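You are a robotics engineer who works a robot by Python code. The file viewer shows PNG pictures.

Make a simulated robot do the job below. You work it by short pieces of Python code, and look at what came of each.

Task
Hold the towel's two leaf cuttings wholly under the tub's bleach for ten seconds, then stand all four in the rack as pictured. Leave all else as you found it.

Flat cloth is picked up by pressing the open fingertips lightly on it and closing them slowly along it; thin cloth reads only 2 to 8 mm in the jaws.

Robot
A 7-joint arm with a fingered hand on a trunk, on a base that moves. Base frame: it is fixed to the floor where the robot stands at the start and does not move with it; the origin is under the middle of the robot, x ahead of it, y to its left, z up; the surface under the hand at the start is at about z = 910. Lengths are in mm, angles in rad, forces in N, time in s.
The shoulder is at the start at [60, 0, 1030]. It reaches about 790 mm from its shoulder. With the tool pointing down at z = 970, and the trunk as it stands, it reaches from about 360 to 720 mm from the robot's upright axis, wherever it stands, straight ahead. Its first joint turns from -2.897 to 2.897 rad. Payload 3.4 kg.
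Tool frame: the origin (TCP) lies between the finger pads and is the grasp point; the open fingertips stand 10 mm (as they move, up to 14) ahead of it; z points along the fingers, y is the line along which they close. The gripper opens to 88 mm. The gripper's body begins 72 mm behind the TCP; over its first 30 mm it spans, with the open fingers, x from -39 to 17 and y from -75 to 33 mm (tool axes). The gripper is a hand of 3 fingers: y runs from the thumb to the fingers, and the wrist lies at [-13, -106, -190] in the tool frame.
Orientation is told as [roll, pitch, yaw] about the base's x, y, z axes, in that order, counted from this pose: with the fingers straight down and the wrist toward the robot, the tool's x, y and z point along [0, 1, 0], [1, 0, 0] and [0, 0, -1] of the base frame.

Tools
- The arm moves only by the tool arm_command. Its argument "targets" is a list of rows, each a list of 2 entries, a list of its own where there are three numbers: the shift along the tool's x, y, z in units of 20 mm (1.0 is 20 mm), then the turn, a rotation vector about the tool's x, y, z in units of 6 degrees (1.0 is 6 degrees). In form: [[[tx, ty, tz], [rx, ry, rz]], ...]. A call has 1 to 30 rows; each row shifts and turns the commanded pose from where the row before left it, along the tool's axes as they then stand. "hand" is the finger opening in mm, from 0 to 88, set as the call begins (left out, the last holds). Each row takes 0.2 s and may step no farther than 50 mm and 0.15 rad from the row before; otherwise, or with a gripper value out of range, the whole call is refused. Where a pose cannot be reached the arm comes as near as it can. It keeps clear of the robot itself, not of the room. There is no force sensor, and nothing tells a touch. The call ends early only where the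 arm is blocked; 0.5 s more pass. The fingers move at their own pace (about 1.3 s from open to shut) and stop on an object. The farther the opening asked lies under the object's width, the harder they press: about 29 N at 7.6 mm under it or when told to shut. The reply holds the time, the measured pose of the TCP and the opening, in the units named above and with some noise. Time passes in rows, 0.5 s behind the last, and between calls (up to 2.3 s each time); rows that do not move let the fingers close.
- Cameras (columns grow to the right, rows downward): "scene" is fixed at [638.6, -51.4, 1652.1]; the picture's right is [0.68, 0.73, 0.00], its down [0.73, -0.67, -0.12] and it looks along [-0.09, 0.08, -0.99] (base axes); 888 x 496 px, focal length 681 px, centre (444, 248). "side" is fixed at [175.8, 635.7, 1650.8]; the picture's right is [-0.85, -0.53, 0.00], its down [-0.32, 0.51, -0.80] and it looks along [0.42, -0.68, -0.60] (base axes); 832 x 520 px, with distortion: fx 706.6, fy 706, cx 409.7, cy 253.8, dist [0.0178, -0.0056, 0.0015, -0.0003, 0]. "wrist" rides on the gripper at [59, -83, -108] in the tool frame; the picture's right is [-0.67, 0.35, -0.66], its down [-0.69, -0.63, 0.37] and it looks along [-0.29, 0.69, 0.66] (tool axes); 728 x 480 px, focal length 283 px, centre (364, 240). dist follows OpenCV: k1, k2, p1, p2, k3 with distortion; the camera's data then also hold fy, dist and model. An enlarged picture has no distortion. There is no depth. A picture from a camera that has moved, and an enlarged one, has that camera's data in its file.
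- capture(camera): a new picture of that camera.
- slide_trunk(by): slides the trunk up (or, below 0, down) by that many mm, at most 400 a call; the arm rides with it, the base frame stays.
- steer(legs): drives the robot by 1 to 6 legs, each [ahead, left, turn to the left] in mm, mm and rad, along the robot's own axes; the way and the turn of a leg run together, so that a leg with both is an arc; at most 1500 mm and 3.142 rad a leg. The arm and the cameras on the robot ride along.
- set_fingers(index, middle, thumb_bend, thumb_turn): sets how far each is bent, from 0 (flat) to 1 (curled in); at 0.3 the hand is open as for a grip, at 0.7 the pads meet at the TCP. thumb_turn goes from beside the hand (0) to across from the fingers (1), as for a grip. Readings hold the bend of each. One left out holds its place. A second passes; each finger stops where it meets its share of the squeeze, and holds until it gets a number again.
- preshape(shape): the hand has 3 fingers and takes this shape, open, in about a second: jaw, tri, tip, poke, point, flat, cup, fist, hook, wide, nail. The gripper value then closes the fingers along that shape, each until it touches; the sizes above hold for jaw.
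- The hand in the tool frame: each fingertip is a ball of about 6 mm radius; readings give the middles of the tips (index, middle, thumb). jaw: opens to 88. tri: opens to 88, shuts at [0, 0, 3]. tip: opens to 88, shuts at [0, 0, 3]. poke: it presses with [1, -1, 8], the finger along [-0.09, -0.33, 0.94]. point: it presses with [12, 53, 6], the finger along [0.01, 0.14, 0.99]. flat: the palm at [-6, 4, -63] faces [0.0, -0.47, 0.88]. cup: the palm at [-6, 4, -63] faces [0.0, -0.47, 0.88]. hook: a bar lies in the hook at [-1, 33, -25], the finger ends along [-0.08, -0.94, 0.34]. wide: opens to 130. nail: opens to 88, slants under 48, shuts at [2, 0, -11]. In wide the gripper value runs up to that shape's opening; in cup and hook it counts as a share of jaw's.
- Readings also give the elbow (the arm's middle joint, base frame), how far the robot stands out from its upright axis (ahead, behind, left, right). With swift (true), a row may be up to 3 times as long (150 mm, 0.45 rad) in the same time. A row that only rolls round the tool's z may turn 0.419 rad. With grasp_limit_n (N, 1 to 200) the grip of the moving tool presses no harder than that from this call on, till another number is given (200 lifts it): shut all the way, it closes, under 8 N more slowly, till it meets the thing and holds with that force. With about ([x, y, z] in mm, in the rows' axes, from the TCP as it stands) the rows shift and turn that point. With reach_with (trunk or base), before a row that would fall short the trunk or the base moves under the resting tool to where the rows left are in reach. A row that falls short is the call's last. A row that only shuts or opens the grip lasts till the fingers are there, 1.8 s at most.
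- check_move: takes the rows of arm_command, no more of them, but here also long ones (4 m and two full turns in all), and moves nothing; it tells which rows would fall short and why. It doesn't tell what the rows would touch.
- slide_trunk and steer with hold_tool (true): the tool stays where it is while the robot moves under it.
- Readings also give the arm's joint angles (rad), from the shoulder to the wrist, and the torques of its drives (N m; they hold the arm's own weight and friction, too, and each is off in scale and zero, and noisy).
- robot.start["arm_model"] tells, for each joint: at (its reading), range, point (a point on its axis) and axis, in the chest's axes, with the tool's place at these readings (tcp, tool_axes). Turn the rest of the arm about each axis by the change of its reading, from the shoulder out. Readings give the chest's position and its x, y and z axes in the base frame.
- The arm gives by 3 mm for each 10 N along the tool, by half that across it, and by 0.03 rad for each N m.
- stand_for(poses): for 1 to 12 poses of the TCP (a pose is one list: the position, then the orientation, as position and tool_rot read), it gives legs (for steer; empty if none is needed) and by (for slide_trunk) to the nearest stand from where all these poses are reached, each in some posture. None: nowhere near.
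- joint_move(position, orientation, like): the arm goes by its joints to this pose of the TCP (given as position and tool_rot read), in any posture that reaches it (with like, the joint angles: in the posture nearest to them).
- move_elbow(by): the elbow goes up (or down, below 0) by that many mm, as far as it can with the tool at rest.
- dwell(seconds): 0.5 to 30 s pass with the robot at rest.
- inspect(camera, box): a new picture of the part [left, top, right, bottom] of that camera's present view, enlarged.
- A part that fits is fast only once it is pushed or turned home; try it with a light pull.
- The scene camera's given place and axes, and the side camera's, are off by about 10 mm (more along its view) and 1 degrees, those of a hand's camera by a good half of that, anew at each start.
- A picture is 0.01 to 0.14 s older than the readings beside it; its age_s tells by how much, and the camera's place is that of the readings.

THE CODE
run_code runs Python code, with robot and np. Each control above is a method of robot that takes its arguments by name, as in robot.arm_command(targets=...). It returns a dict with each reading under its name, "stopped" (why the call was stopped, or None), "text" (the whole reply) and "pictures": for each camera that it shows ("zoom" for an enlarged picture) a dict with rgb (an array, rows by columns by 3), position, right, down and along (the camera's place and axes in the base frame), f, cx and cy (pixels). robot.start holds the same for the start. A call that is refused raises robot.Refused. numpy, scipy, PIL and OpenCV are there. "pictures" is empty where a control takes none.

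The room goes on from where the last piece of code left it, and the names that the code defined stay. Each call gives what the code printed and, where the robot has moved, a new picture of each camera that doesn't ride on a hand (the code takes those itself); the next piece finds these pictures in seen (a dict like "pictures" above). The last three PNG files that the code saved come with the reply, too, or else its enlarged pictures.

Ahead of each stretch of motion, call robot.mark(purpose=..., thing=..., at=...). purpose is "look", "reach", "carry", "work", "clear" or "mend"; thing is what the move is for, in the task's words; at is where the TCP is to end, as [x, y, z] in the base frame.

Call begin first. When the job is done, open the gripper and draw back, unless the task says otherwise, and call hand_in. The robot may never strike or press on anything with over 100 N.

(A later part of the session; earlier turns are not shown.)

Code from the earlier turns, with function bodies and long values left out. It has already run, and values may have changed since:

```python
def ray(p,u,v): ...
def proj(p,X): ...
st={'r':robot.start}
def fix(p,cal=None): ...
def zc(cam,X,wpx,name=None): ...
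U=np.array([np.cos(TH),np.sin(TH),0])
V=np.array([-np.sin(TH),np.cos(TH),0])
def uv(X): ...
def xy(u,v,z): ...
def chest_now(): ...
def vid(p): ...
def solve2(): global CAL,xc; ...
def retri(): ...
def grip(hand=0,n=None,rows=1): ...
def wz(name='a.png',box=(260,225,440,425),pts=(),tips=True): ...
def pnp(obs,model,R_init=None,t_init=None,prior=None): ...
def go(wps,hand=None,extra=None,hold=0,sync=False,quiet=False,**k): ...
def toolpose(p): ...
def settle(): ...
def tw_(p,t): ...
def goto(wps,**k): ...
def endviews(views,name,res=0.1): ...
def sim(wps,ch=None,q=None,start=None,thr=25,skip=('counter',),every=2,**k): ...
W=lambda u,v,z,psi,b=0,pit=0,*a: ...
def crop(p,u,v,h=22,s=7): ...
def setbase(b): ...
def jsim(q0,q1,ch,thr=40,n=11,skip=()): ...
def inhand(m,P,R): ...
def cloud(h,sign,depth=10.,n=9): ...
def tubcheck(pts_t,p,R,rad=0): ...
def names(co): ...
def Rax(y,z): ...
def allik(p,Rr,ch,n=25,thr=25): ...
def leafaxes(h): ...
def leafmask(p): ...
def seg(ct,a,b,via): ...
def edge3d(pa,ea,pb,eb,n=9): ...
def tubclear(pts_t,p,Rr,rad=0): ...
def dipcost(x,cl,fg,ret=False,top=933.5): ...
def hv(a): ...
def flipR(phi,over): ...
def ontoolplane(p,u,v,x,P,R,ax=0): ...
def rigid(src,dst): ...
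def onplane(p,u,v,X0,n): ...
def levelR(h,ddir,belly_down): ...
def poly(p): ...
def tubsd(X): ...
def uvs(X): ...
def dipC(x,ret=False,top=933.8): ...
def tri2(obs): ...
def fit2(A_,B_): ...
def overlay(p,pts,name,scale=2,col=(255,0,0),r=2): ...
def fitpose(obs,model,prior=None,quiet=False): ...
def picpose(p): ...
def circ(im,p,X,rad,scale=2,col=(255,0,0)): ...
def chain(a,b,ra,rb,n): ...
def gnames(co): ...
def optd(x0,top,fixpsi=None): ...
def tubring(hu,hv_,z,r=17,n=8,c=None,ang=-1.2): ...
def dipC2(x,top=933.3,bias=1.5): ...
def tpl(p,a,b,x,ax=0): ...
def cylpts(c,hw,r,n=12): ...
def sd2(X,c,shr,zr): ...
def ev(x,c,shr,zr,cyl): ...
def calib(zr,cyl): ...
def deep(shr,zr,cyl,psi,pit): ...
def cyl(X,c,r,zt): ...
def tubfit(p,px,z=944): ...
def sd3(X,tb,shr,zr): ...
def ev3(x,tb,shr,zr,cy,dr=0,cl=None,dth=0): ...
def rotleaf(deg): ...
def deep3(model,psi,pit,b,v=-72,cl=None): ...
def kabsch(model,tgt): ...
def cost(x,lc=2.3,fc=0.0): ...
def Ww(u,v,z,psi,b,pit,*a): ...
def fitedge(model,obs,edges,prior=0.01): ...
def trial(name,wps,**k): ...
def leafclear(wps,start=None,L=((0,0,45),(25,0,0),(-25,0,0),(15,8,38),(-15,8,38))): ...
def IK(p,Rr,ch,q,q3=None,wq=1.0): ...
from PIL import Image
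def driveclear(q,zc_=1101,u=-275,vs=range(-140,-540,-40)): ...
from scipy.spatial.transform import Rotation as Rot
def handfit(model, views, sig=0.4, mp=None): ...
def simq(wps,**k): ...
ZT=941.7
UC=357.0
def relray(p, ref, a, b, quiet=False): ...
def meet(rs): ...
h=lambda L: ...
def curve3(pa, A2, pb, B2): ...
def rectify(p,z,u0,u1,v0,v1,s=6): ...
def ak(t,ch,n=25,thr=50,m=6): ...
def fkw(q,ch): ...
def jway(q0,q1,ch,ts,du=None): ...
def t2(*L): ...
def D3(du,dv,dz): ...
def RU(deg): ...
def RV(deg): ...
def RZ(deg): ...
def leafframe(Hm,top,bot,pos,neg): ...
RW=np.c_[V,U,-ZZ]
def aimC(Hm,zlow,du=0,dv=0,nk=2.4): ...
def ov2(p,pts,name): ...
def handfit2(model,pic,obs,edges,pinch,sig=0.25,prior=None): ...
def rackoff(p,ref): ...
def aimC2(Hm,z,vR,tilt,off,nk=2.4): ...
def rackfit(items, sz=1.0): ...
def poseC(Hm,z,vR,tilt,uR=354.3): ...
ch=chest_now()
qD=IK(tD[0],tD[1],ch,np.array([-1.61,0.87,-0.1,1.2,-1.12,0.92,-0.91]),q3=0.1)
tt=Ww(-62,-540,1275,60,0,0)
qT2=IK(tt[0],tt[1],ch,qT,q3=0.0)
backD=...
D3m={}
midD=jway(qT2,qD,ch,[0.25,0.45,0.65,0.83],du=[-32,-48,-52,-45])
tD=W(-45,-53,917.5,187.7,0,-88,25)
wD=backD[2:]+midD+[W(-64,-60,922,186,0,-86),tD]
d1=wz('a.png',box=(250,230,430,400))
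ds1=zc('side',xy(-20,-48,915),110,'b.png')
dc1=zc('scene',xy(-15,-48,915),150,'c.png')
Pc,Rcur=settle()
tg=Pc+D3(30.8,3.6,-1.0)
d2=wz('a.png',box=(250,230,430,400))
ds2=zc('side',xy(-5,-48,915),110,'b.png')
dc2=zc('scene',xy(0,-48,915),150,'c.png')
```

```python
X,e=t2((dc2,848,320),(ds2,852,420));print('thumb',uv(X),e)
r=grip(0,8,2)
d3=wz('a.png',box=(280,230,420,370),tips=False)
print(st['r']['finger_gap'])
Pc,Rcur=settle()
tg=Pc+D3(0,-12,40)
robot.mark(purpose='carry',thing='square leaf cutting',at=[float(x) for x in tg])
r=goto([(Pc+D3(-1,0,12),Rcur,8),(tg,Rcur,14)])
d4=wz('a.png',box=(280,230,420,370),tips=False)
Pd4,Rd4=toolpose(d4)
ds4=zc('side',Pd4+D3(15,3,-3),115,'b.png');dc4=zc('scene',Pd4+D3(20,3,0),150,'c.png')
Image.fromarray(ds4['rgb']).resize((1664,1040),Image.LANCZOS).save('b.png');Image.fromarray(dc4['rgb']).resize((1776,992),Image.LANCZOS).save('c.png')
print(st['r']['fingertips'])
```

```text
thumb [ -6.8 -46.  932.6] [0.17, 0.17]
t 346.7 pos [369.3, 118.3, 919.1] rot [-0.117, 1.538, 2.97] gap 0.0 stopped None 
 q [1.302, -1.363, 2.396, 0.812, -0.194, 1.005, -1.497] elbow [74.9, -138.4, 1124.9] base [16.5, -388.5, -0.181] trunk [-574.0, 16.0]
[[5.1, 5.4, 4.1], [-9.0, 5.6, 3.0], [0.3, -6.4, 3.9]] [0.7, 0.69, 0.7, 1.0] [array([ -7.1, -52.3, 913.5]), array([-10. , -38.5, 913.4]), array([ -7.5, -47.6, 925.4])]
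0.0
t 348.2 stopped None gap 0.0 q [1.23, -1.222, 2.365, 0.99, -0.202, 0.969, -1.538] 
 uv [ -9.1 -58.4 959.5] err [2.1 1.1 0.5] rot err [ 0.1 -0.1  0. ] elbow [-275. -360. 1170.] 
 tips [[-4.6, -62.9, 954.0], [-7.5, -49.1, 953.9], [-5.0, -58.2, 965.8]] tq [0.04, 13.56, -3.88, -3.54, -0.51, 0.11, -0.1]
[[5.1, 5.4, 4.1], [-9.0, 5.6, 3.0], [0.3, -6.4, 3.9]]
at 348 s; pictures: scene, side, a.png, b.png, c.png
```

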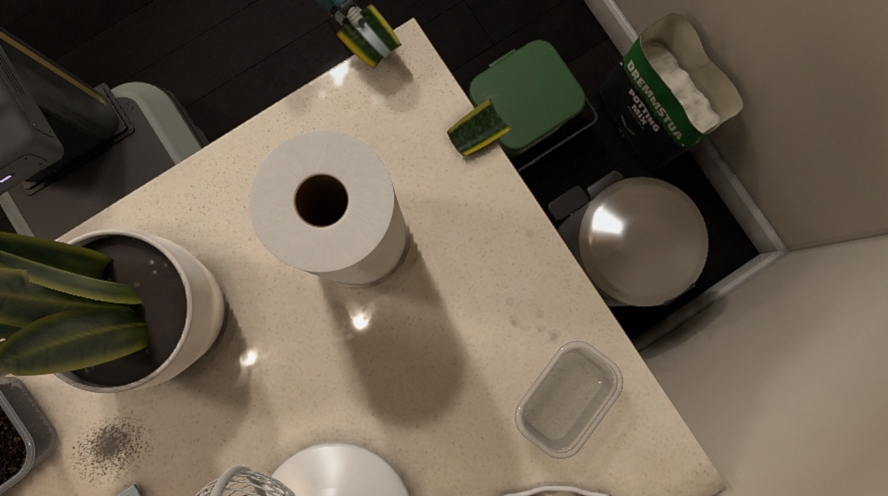

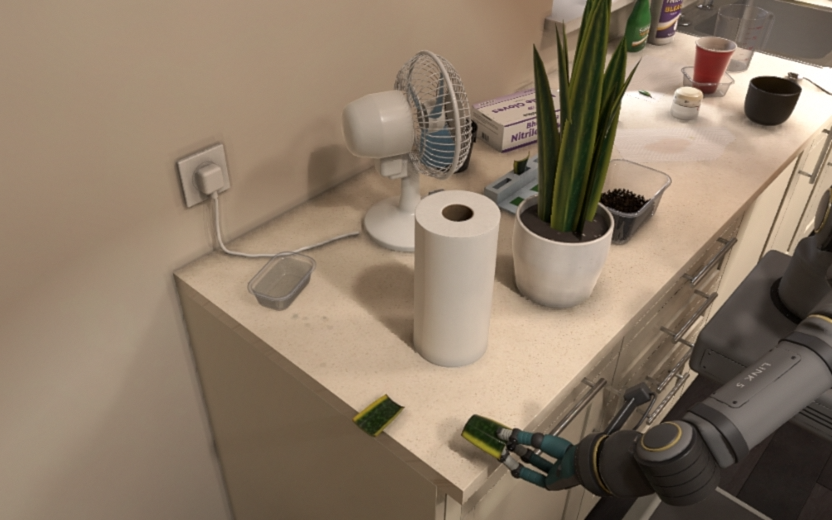

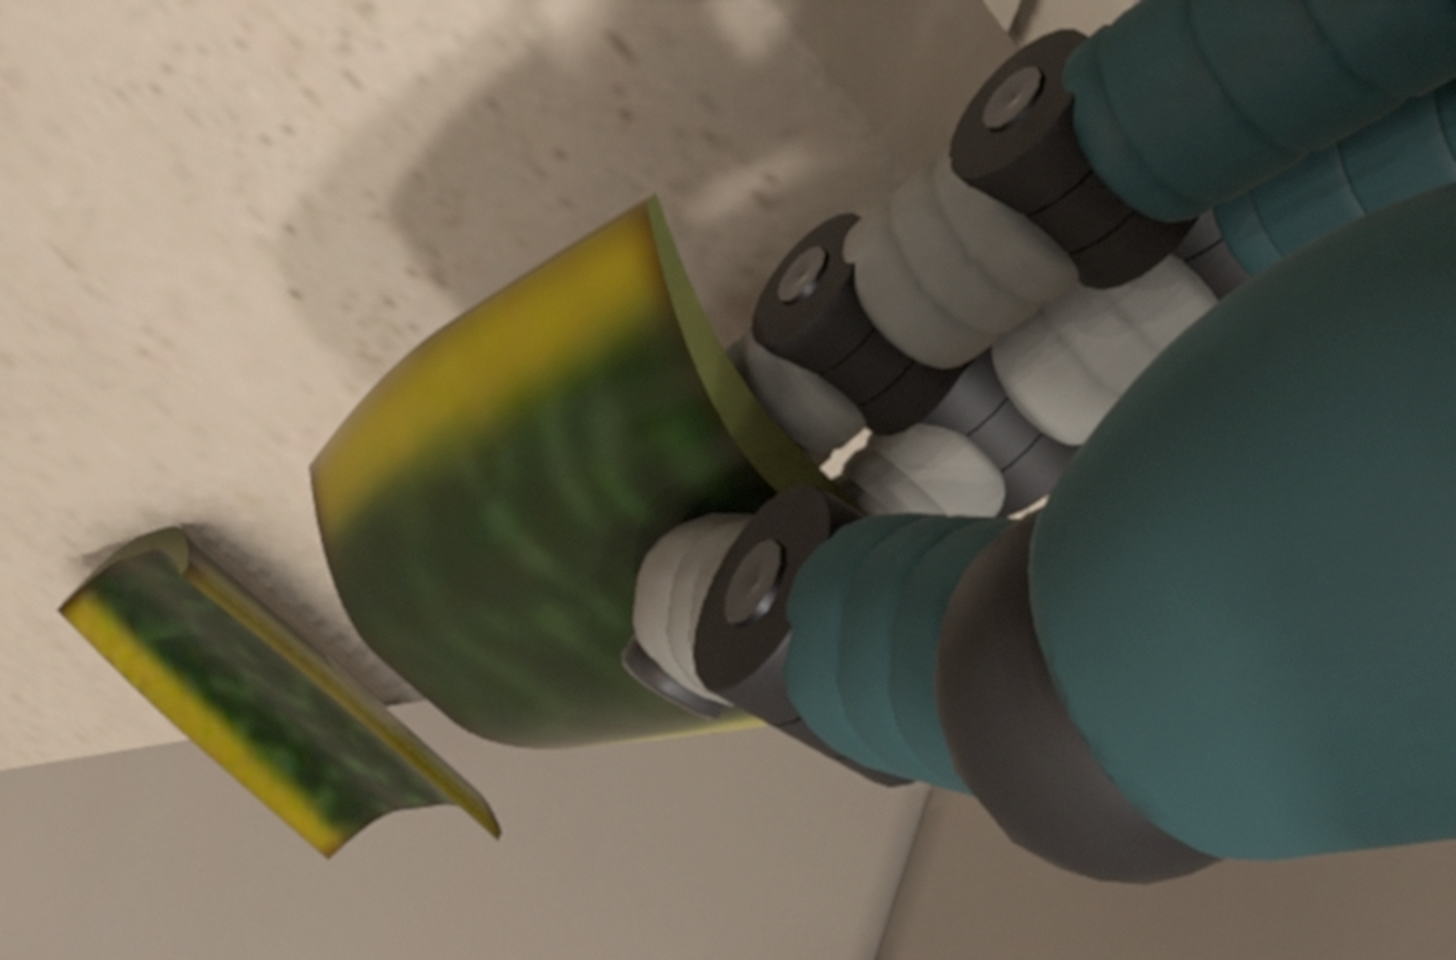

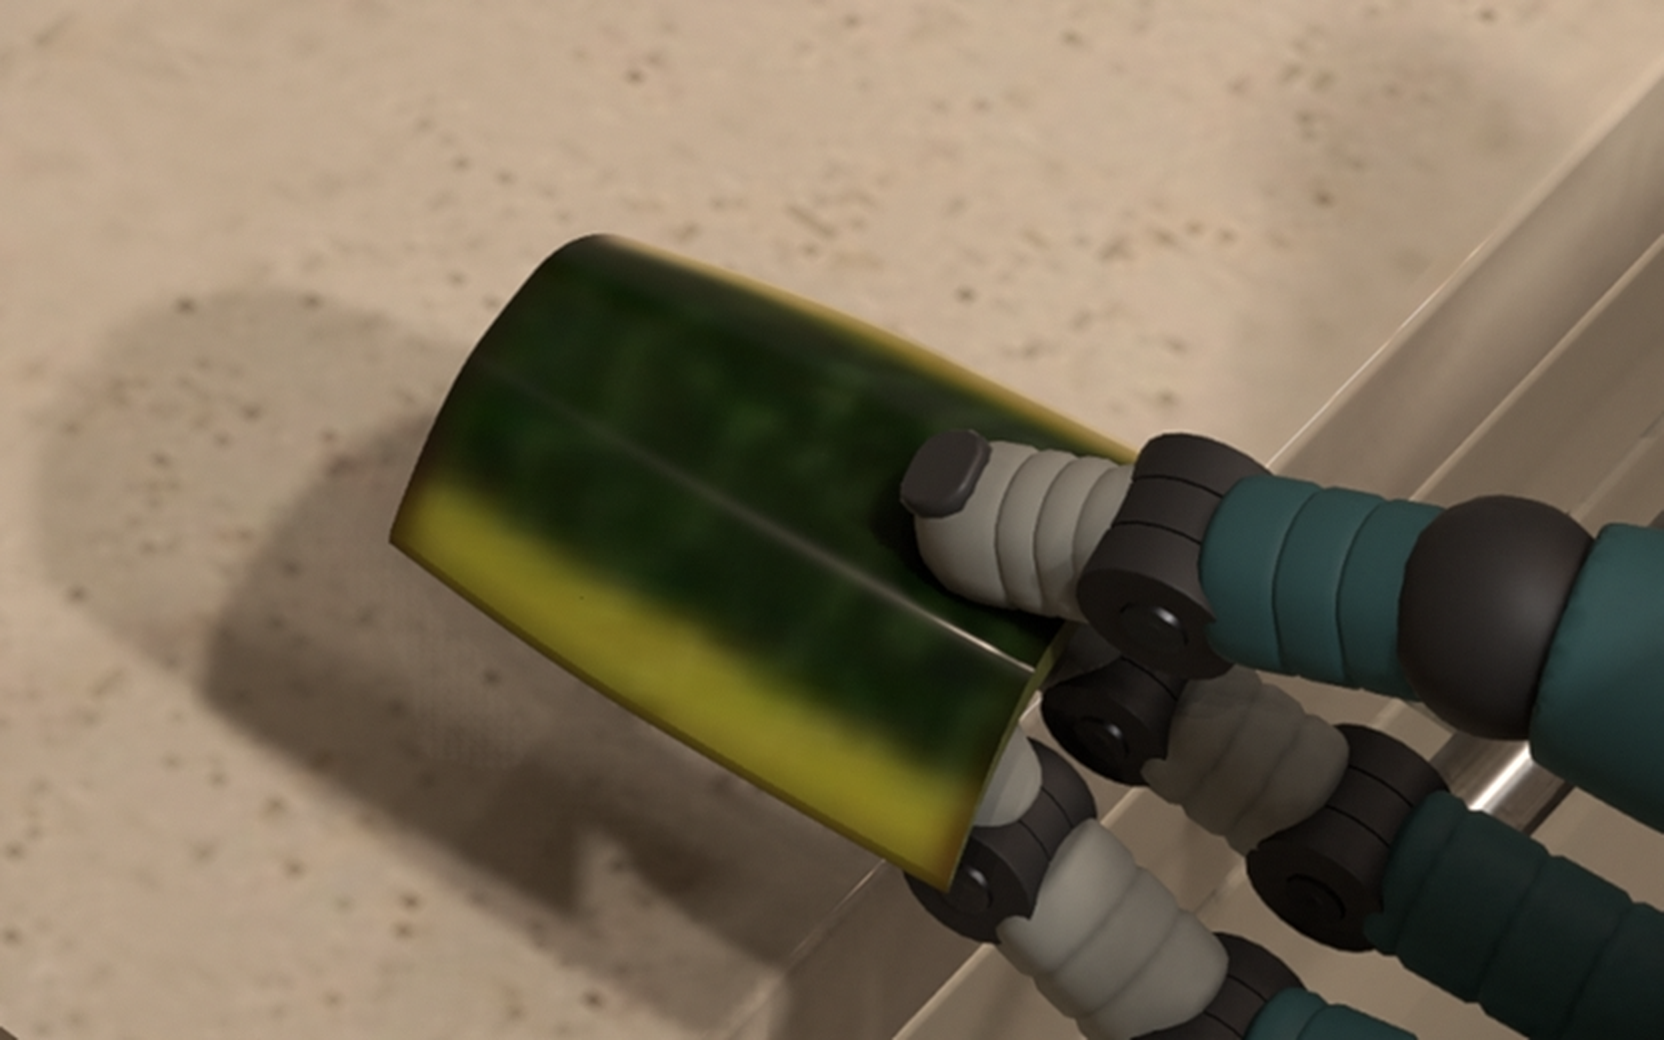

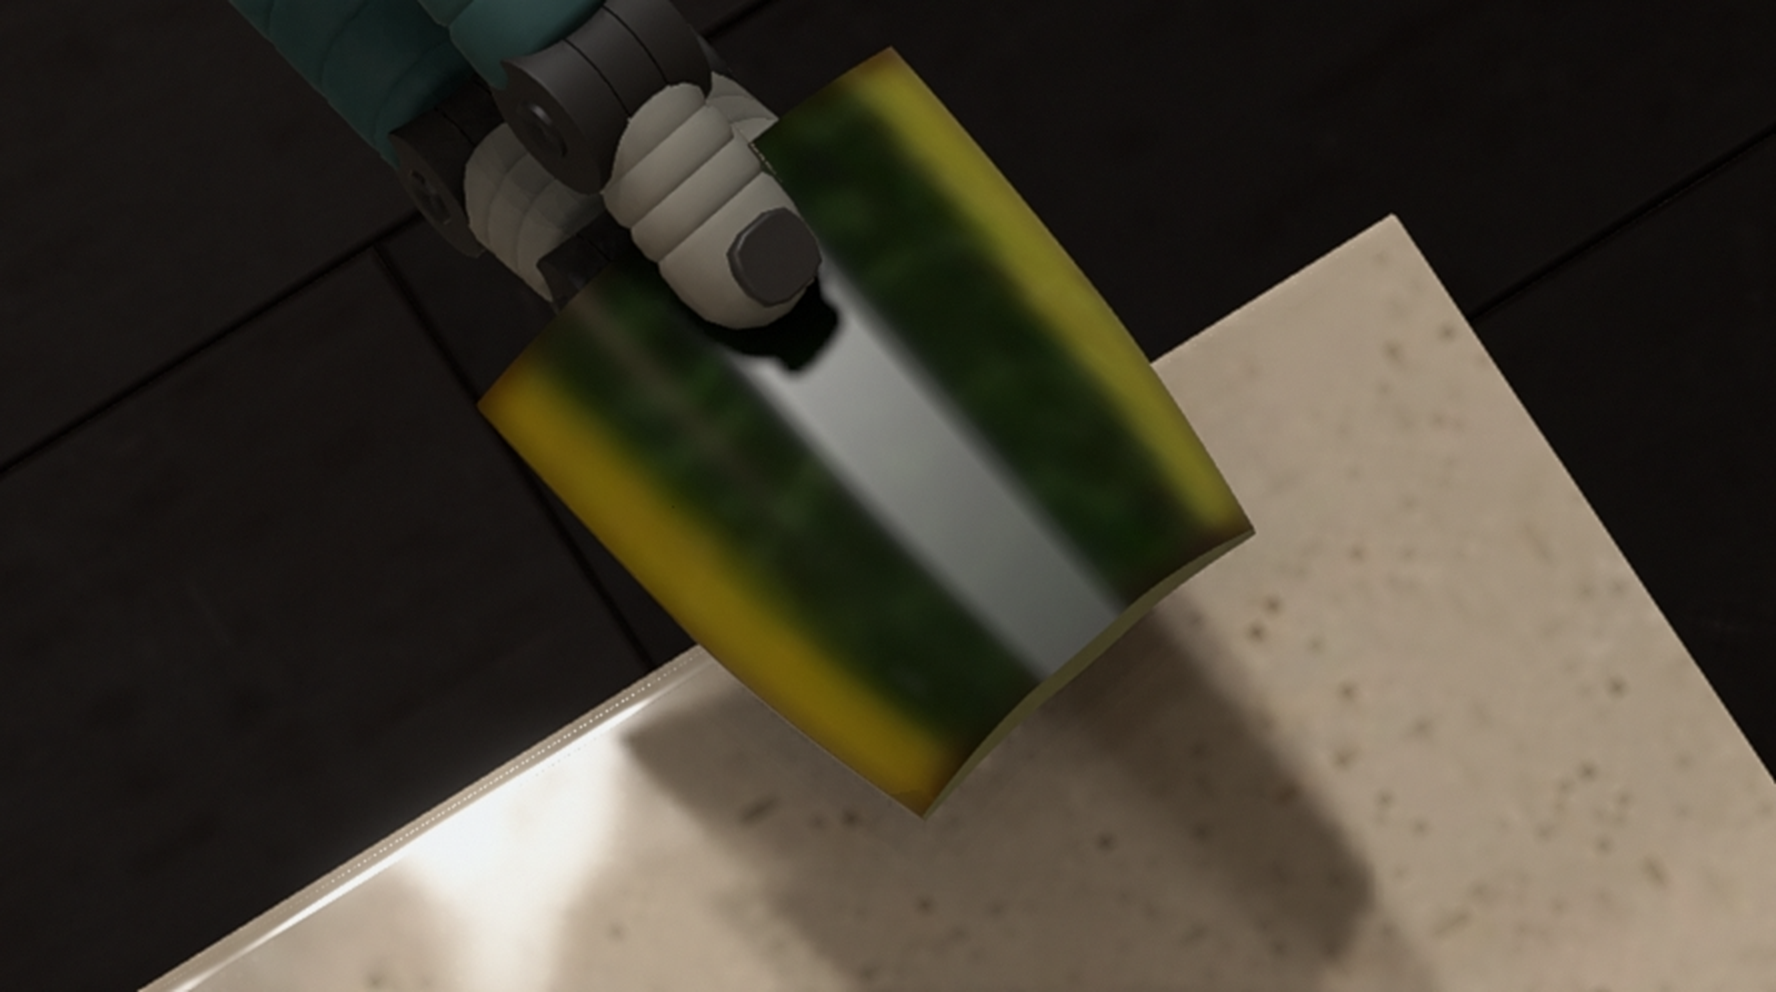

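```python
Pg_,Rg_=toolpose(d2)
DH0={k:Rg_.T@(v-Pg_) for k,v in D3m.items()}
views=[(dc4,Pd4,Rd4,1.5,h([('tR',477,407),('tL',891,46),('bL',1255,532),('bR',924,820)])),
(ds4,Pd4,Rd4,1.5,h([('bL',389,540),('tL',948,891)])),
(d4,Pd4,Rd4,0.3,h([('tR',654,194),('bR',310,467)]))]
DH=handfit(DH0,views)
for k in ['tR','tL','bR','bL','T3','B2','B3','L2','R2']: print(k,np.round(DH0[k],1),np.round(DH[k],1))
def aimG(Hm,slotv,zlow,off=0,tilt=0,nk=-4.6,du=0,dv=0):
    b,F=leafframe(Hm,['tL','tR'],['bL','bR'],['bR','tR'],['bL','tL'])
    Rt=RU(-tilt)@RW@F.T;c=b+F[:,1]*nk
    low=min((Rt@(Hm[k]-c))[2] for k in ('bL','bR'))
    return xy(UC+du,slotv+dv,zlow-low)+off-Rt@c,Rt
Pt,Rt=aimG(DH,-557.4,ZT+8);print(uv(Pt),np.round(np.degrees(Rot.from_matrix(RW.T@Rt).as_rotvec()),1))
LD=(tuple(DH['bL']),tuple(DH['bR']),tuple(DH['tL']),tuple(DH['tR']))
retD=midD[::-1][1:]+[tt,Ww(-50,-610,1278,52,0,0)]
fwD=[Ww(-30,-655,1272,25,0,0),W(120,-625,1075,3,0,-3),W(290,-575,1045,0,0,3),(Pt,Rt,22)]
print([uv(w[0]) for w in retD+fwD])
sim(retD+fwD,thr=50,every=2,skip=());print(leafclear(retD+fwD,L=LD))
```

```text
res [0.1, 0.1, 0.0, -0.2, -0.1, 0.1, -0.1, 0.1, -0.2, 0.4, 0.2, 0.1, -0.1, -0.1, 0.1, 0.2, -0.0, -0.1, 0.0, 0.2, 0.0, 0.1, 0.0, -0.0, -0.0, 0.0, -0.0, 0.0]
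shift [ 0.3 -1.7 -1.2] rot [ 0.9 -0.9  1.3] offs [-0.6  1.3  0.5  0.9  0.   0.1]
sd [0.5 0.8 0.9] [0.5 0.3 1.2]
tR [24.7  8.1 -6.5] [25.2  7.5 -7.2]
tL [-25.6   8.5  -7.2] [-25.    6.8  -8.7]
bR [19.3  6.4 49.7] [19.1  4.8 48.9]
bL [-20.8   7.3  49. ] [-21.1   4.7  47.6]
T3 [-0.3 -0.9 -5.1] [ 0.5 -2.1 -6.4]
B2 [ 3.5 -2.6 49.8] [ 3.5 -4.6 48.6]
B3 [-4.4 -2.9 49.7] [-4.4 -5.1 48.4]
L2 [-24.4   7.6  26.8] [-24.3   5.2  25.3]
R2 [23.4  7.  28.9] [23.5  5.8 28.2]
[ 354.8 -557.4  998. ] [-2.4  1.1 -0.6]
[array([   4.3, -207.6, 1024.1]), array([  10.2, -309.8, 1063.9]), array([  -4.3, -389.6, 1084.1]), array([ -20.3, -441.7, 1085. ]), array([   5. , -518.5, 1088. ]), array([  60.6, -598.4, 1082. ]), array([ 120., -625., 1075.]), array([ 290., -575., 1045.]), array([ 354.8, -557.4,  998. ])]
0 [1.23, -1.18, 2.36, 1.03, -0.18, 0.98, -1.52] e0 [-273. -363. 1174.] [-191.  -76. 1083.] {'counter': (25, 'hand10')}
2 [1.2, -0.99, 2.35, 1.23, -0.1, 0.98, -1.43] e0 [-274. -383. 1219.] [-168. -103. 1127.] {'counter': (39, 'hand10')}
4 [1.18, -0.81, 2.31, 1.41, -0.03, 1.0, -1.36] e0 [-266. -408. 1260.] [-139. -137. 1171.] {}
6 [1.16, -0.62, 2.26, 1.57, 0.03, 1.01, -1.29] e0 [-254. -441. 1296.] [-106. -179. 1211.] {}
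8 [1.08, -0.4, 2.13, 1.75, 0.02, 0.99, -1.16] e0 [-241. -489. 1331.] [ -78. -237. 1245.] {}
10 [0.91, -0.09, 1.96, 1.91, -0.14, 0.99, -0.93] e0 [-208. -559. 1356.] [ -53. -300. 1273.] {}
12 [0.99, 0.34, 2.13, 2.07, -0.49, 1.03, -0.5] e0 [-149. -649. 1349.] [ -44. -361. 1288.] {}
14 [1.22, 0.59, 2.31, 2.21, -0.57, 1.04, -0.28] e0 [-144. -715. 1327.] [ -40. -422. 1296.] {'leaves': (47, 'hand2')}
16 [1.4, 0.76, 2.41, 2.34, -0.6, 0.98, -0.1] e0 [-160. -761. 1304.] [ -45. -471. 1291.] {}
18 [1.57, 0.93, 2.48, 2.47, -0.6, 0.91, 0.05] e0 [-191. -800. 1274.] [ -55. -518. 1281.] {}
20 [1.77, 1.13, 2.48, 2.54, -0.63, 0.97, 0.06] e0 [-234. -831. 1233.] [ -56. -578. 1276.] {'leaves': (47, 'hand9')}
22 [1.94, 1.19, 2.41, 2.52, -0.7, 1.03, 0.05] e0 [-273. -832. 1218.] [ -46. -625. 1276.] {}
24 [2.06, 1.12, 2.36, 2.49, -0.79, 0.98, 0.16] e0 [-295. -816. 1232.] [ -34. -649. 1273.] {}
26 [2.09, 0.92, 2.29, 2.41, -0.85, 0.89, 0.37] e0 [-284. -788. 1273.] [  -4. -649. 1271.] {}
28 [1.99, 0.65, 2.16, 2.27, -0.86, 0.77, 0.55] e0 [-244. -749. 1316.] [  43. -636. 1265.] {}
30 [1.52, 0.36, 1.68, 2.06, -0.76, 0.55, 0.56] e0 [-173. -694. 1342.] [ 112. -610. 1246.] {'leaves': (41, 'hand6')}
32 [0.83, 0.44, 1.06, 1.8, -0.89, 0.53, 0.7] e0 [-104. -680. 1326.] [ 178. -587. 1226.] {'leaves': (34, 'hand6')}
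34 [0.65, 0.6, 0.93, 1.65, -1.01, 0.55, 0.75] e0 [ -63. -684. 1301.] [ 214. -580. 1201.] {}
36 [0.55, 0.72, 0.87, 1.53, -1.06, 0.57, 0.76] e0 [ -36. -683. 1278.] [ 241. -575. 1183.] {}
rows 37 maxerr 0.0 max dq [0.4 0.3 0.4 0.1 0.2 0.1 0.3] worst {'counter': (25, 'hand10', 0), 'leaves': (32, 'hand6', 31)} end [0.55, 0.72, 0.87, 1.53, -1.06, 0.57, 0.76]
{'pot': (31, 12), 'soil': (33, 30), 'rack': (8, 36), 'counter': (40, 36)}
at 348 s; pictures: none, as the robot has not moved
```

```python
q_now=np.array(st['r']['joint angles']);ch=chest_now()
for a in [(-62,-540,1275,60),(-50,-610,1278,52)]:
    t=Ww(*a,0,0)
    for q3 in (0.3,0.8):
        qq=IK(t[0],t[1],ch,qT2,q3=q3);print(a,np.round(qq,2).tolist())
        jsim(q_now,qq,ch,thr=50,n=9)
```

```text
(-62, -540, 1275, 60) [-0.17, -0.74, 0.17, 2.53, 0.67, 0.92, -1.02]
0.0 [-11. -60. 957.] {'counter': (24, 'hand10')} [-273. -360. 1163.] [-197.  -72. 1070.]
0.12 [   3.  -96. 1027.] {} [-307. -379. 1186.] [-194.  -95. 1119.]
0.25 [  13. -144. 1102.] {} [-336. -404. 1208.] [-188. -130. 1186.]
0.38 [  18. -206. 1165.] {} [-360. -436. 1230.] [-179. -182. 1256.]
0.5 [  22. -275. 1203.] {} [-377. -473. 1251.] [-164. -253. 1314.]
0.62 [  24. -342. 1208.] {} [-385. -512. 1271.] [-141. -334. 1350.]
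0.75 [  21. -395. 1184.] {'leaves': (41, 'hand10')} [-385. -553. 1287.] [-112. -415. 1354.]
0.88 [   8. -429. 1138.] {'leaves': (36, 'hand10')} [-376. -592. 1302.] [ -83. -486. 1327.]
1.0 [ -20. -442. 1085.] {} [-360. -627. 1313.] [ -62. -540. 1275.]
(-62, -540, 1275, 60) [0.27, -0.84, 0.45, 2.53, 0.96, 1.14, -1.26]
0.0 [-11. -60. 957.] {'counter': (24, 'hand10')} [-273. -360. 1163.] [-197.  -72. 1070.]
0.12 [  19. -113. 1003.] {'counter': (35, 'hand10')} [-295. -372. 1181.] [-172.  -95. 1105.]
0.25 [  41. -173. 1055.] {} [-315. -388. 1200.] [-147. -129. 1156.]
0.38 [  51. -238. 1100.] {} [-334. -408. 1218.] [-124. -177. 1213.]
0.5 [  51. -303. 1128.] {} [-349. -431. 1236.] [-105. -239. 1266.]
0.62 [  42. -361. 1136.] {} [-362. -458. 1253.] [ -88. -314. 1304.]
0.75 [  27. -406. 1127.] {'leaves': (35, 'hand10')} [-370. -486. 1268.] [ -75. -395. 1319.]
0.88 [   5. -433. 1107.] {'leaves': (40, 'hand10')} [-374. -515. 1282.] [ -66. -473. 1309.]
1.0 [ -20. -442. 1085.] {} [-374. -545. 1294.] [ -62. -540. 1275.]
(-50, -610, 1278, 52) [0.16, -0.74, 0.09, 2.53, 0.69, 1.06, -1.24]
0.0 [-11. -60. 957.] {'counter': (24, 'hand10')} [-273. -360. 1163.] [-197.  -72. 1070.]
0.12 [  26. -109. 1031.] {} [-297. -375. 1186.] [-171.  -96. 1122.]
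0.25 [  53. -172. 1109.] {} [-319. -394. 1208.] [-146. -135. 1191.]
0.38 [  67. -250. 1173.] {} [-337. -419. 1231.] [-123. -193. 1263.]
0.5 [  70. -335. 1209.] {'leaves': (38, 'hand8')} [-352. -447. 1252.] [-104. -272. 1324.]
0.62 [  67. -414. 1212.] {'leaves': (-9, 'hand10')} [-362. -479. 1271.] [ -85. -365. 1360.]
0.75 [  55. -476. 1184.] {'leaves': (-5, 'hand10')} [-366. -513. 1288.] [ -68. -460. 1363.]
0.88 [  35. -511. 1138.] {'leaves': (25, 'hand9')} [-365. -547. 1302.] [ -54. -545. 1334.]
1.0 [   5. -518. 1088.] {} [-359. -579. 1313.] [ -50. -610. 1278.]
(-50, -610, 1278, 52) [0.62, -0.82, 0.39, 2.53, 0.94, 1.28, -1.46]
0.0 [-11. -60. 957.] {'counter': (24, 'hand10')} [-273. -360. 1163.] [-197.  -72. 1070.]
0.12 [  42. -126. 1008.] {'counter': (37, 'hand9')} [-285. -369. 1182.] [-149.  -98. 1108.]
0.25 [  79. -203. 1063.] {'roll': (44, 'hand10')} [-296. -381. 1201.] [-103. -138. 1162.]
0.38 [  96. -286. 1110.] {'roll': (44, 'hand10')} [-306. -395. 1220.] [ -66. -195. 1223.]
0.5 [  95. -367. 1137.] {'pot': (45, 'hand10'), 'leaves': (4, 'hand8')} [-316. -412. 1239.] [ -40. -270. 1277.]
0.62 [  80. -437. 1142.] {'leaves': (-23, 'hand10')} [-325. -431. 1256.] [ -27. -358. 1315.]
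0.75 [  57. -487. 1130.] {'leaves': (-2, 'hand9')} [-332. -452. 1272.] [ -25. -450. 1329.]
0.88 [  30. -514. 1109.] {'leaves': (28, 'hand9')} [-338. -475. 1286.] [ -33. -538. 1315.]
1.0 [   5. -518. 1088.] {} [-341. -498. 1298.] [ -50. -610. 1278.]
at 348 s; pictures: none, as the robot has not moved
```

```python
robot.mark(purpose='carry',thing='square leaf cutting',at=[float(x) for x in Pt])
w1_=retD+[Ww(-30,-655,1272,25,0,0)]
r=goto(w1_)
d5=wz('a.png',box=(280,230,420,370),tips=False)
Pd5,Rd5=toolpose(d5)
ds5=zc('side',Pd5+D3(0,0,-20),100,'b.png');Image.fromarray(ds5['rgb']).resize((1664,1040),Image.LANCZOS).save('b.png')
print(st['r']['fingertips'])
for k in ['tR','tL','bR','bL']: print(k,np.round(np.array(proj(fix(ds5),Pd5+Rd5@DH[k]))*2))
```

```text
t 354.3 stopped None gap 0.0 q [2.084, 1.103, 2.335, 2.48, -0.82, 0.962, 0.199] 
 uv [  58.4 -601.3 1081.5] err [-2.2 -2.9 -0.5] rot err [-0.1  0.3  0.1] elbow [-297. -813. 1243.] 
 tips [[61.1, -594.4, 1077.4], [68.2, -607.6, 1078.9], [53.4, -603.5, 1078.3]] tq [0.47, -4.13, 3.33, -3.67, -0.02, -0.54, 0.01]
[[5.1, 5.4, 4.1], [-9.8, 6.3, 2.6], [0.1, -5.4, 3.2]]
tR [823. 390.]
tL [840. 132.]
bR [724. 861.]
bL [735. 646.]
at 354 s; pictures: scene, side, a.png, b.png
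```

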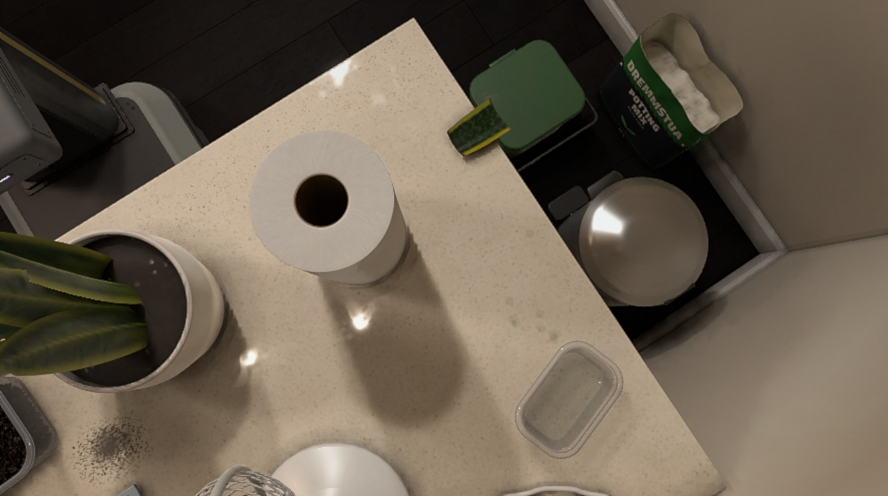

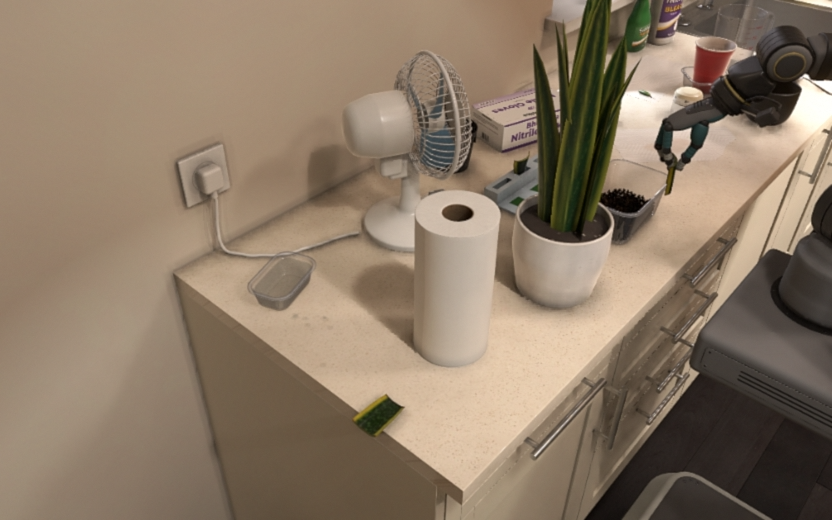

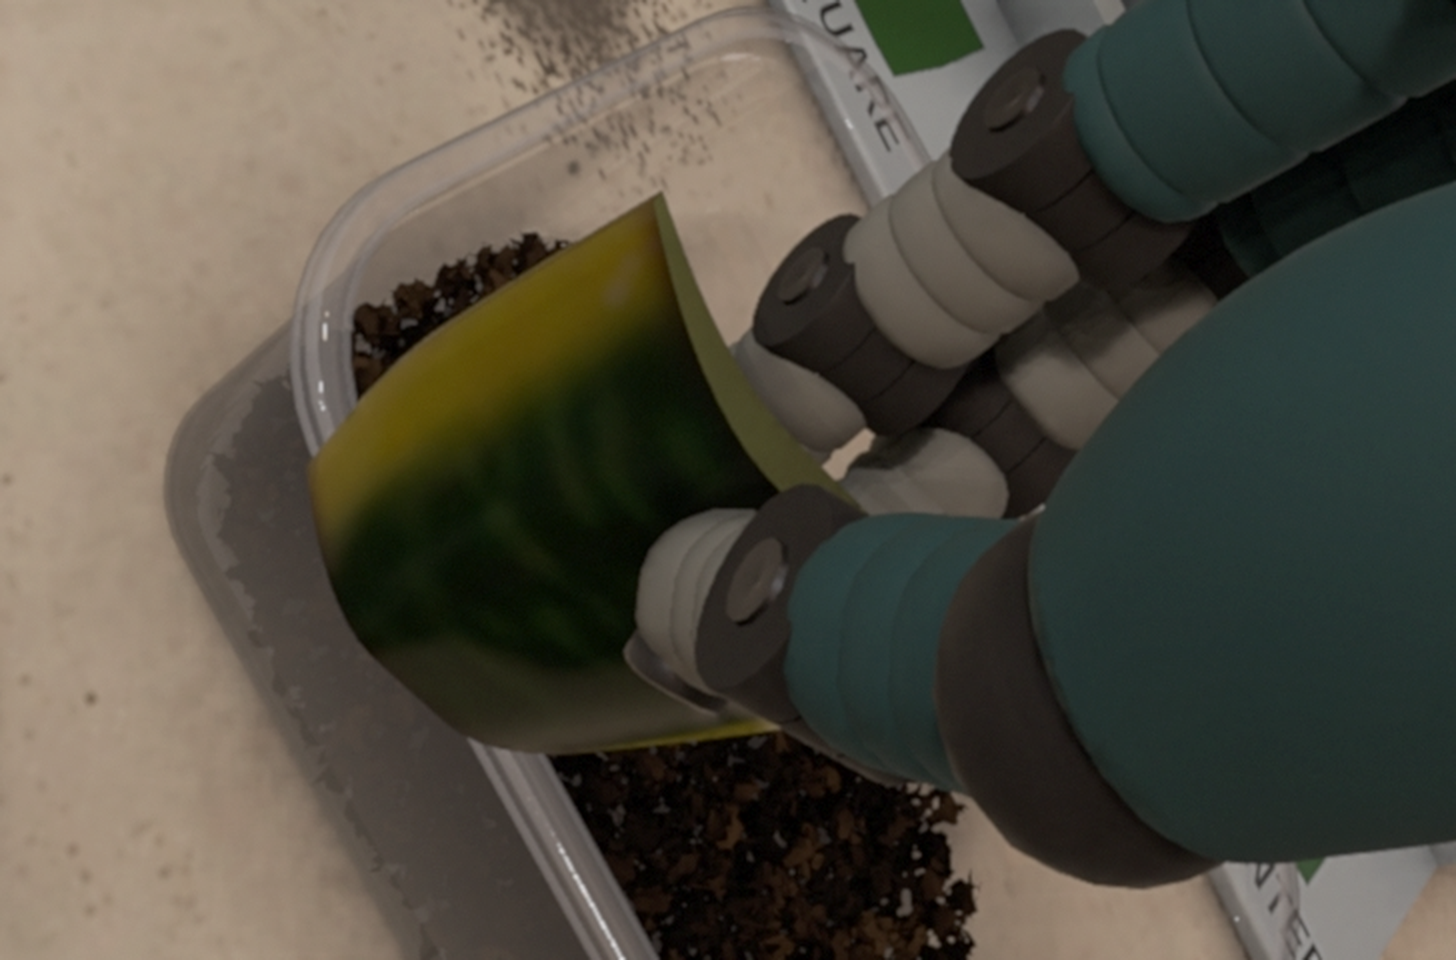

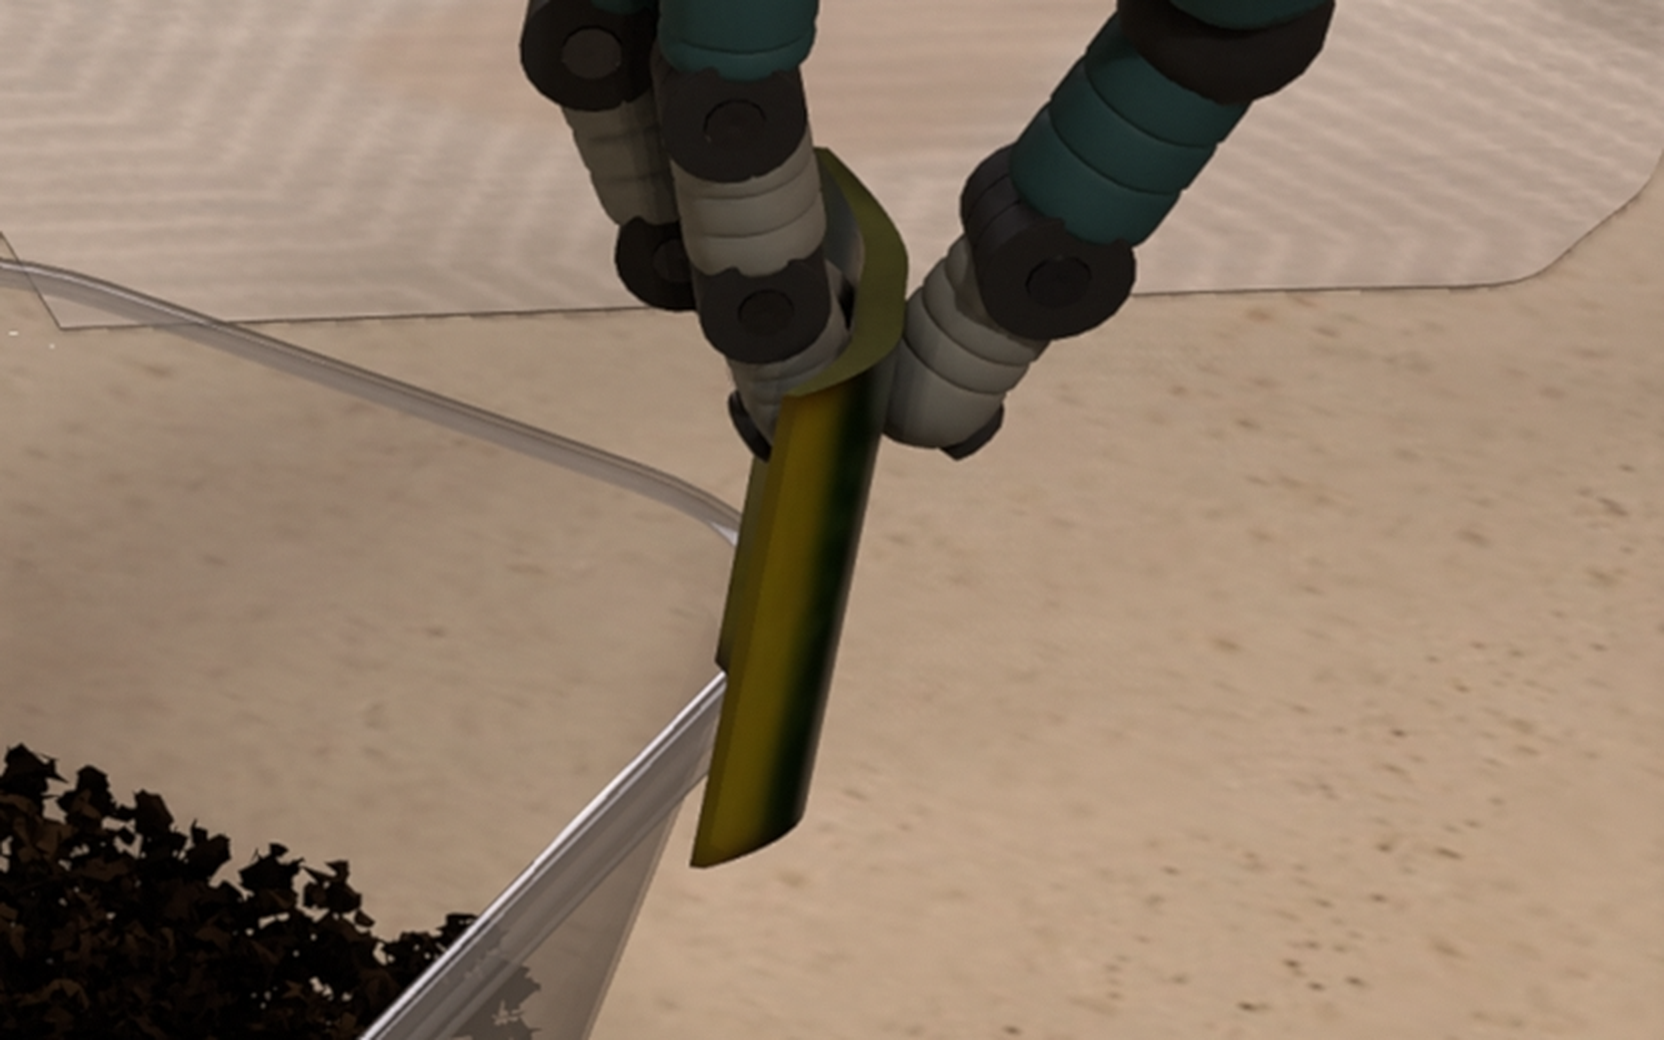

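```python
views=[(dc4,Pd4,Rd4,1.5,h([('tR',477,407),('tL',891,46),('bL',1255,532),('bR',924,820)])),
(ds5,Pd5,Rd5,2.5,h([('bL',721,664),('tL',822,148),('tR',790,397),('bR',698,866)])),
(d5,Pd5,Rd5,0.3,h([('tR',662,192),('bR',307,468)]))]
DH5=handfit(DH0,views)
for k in ['tR','tL','bR','bL','T3','B2']: print(k,np.round(DH[k],1),np.round(DH5[k],1))
Pt,Rt=aimG(DH5,-557.4,ZT+8,nk=-4.4);print(uv(Pt),np.round(np.degrees(Rot.from_matrix(RW.T@Rt).as_rotvec()),1))
fwD=[W(130,-628,1075,3,0,-3),W(285,-595,1048,0,0,2),(Pt,Rt,24)]
sim(fwD,thr=50,every=2,skip=());print(leafclear(fwD,L=LD))
r=goto(fwD)
d6=wz('a.png',box=(245,235,405,385),tips=False)
d6b=wz('b.png',box=(130,150,460,450),tips=False)
ds6=zc('side',xy(357,-557,965),100,'c.png');Image.fromarray(ds6['rgb']).resize((1664,1040),Image.LANCZOS).save('c.png')
```

```text
res [-0.1, -0.0, -0.2, 0.0, 0.0, 0.2, 0.2, -0.1, -0.3, 0.3, -0.1, 0.3, 0.0, 0.3, 0.1, -0.0, -0.1, -0.6, -0.3, 0.1, 0.1, -0.2, -0.1, 0.3, 0.0, 0.1, 0.0, -0.1, -0.0, 0.0, -0.0, 0.1]
shift [ 0.2 -1.9 -0.6] rot [ 1.5 -0.4  3. ] offs [-1.2  1.1 -2.2  0.6  0.   0.1]
sd [0.5 0.8 1. ] [0.3 0.2 0.5]
tR [25.2  7.5 -7.2] [24.8  8.3 -6.8]
tL [-25.    6.8  -8.7] [-25.4   6.1  -7.9]
bR [19.1  4.8 48.9] [19.1  4.8 49.3]
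bL [-21.1   4.7  47.6] [-21.    3.6  48.3]
T3 [ 0.5 -2.1 -6.4] [ 0.3 -2.1 -5.9]
B2 [ 3.5 -4.6 48.6] [ 3.8 -5.  49. ]
[ 354.6 -557.2  998.5] [-3.   0.7 -2.2]
0 [2.08, 1.05, 2.32, 2.46, -0.84, 0.93, 0.25] e0 [-294. -808. 1251.] [ -22. -656. 1272.] {}
2 [2.04, 0.79, 2.22, 2.34, -0.88, 0.83, 0.48] e0 [-264. -773. 1299.] [  21. -648. 1270.] {}
4 [1.77, 0.5, 1.92, 2.15, -0.84, 0.66, 0.55] e0 [-202. -729. 1334.] [  85. -632. 1257.] {}
6 [1.1, 0.41, 1.27, 1.89, -0.82, 0.55, 0.59] e0 [-131. -695. 1335.] [ 155. -612. 1239.] {'leaves': (48, 'hand6')}
8 [0.78, 0.56, 1.03, 1.73, -0.98, 0.56, 0.71] e0 [ -82. -696. 1312.] [ 198. -596. 1215.] {}
10 [0.61, 0.7, 0.92, 1.58, -1.09, 0.56, 0.75] e0 [ -44. -691. 1286.] [ 231. -580. 1189.] {}
11 [0.57, 0.74, 0.9, 1.54, -1.1, 0.56, 0.76] e0 [ -36. -689. 1279.] [ 240. -576. 1182.] {}
rows 12 maxerr 0.0 max dq [0.4 0.1 0.3 0.1 0.1 0.1 0.1] worst {'leaves': (48, 'hand6', 6)} end [0.57, 0.74, 0.9, 1.54, -1.1, 0.56, 0.76]
{'soil': (35, 4), 'rack': (8, 11)}
t 357.9 stopped None gap 0.0 q [0.59, 0.77, 0.951, 1.534, -1.162, 0.588, 0.785] 
 uv [ 357.  -552.9  998.8] err [2.4 4.4 0.4] rot err [ 0.2 -0.2  0.2] elbow [ -31. -695. 1273.] 
 tips [[362.4, -547.5, 995.1], [363.9, -562.4, 996.5], [351.8, -553.0, 995.4]] tq [-0.34, -10.68, 3.27, -3.84, -0.25, -0.46, 0.03]
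at 358 s; pictures: scene, side, a.png, b.png, c.png
```

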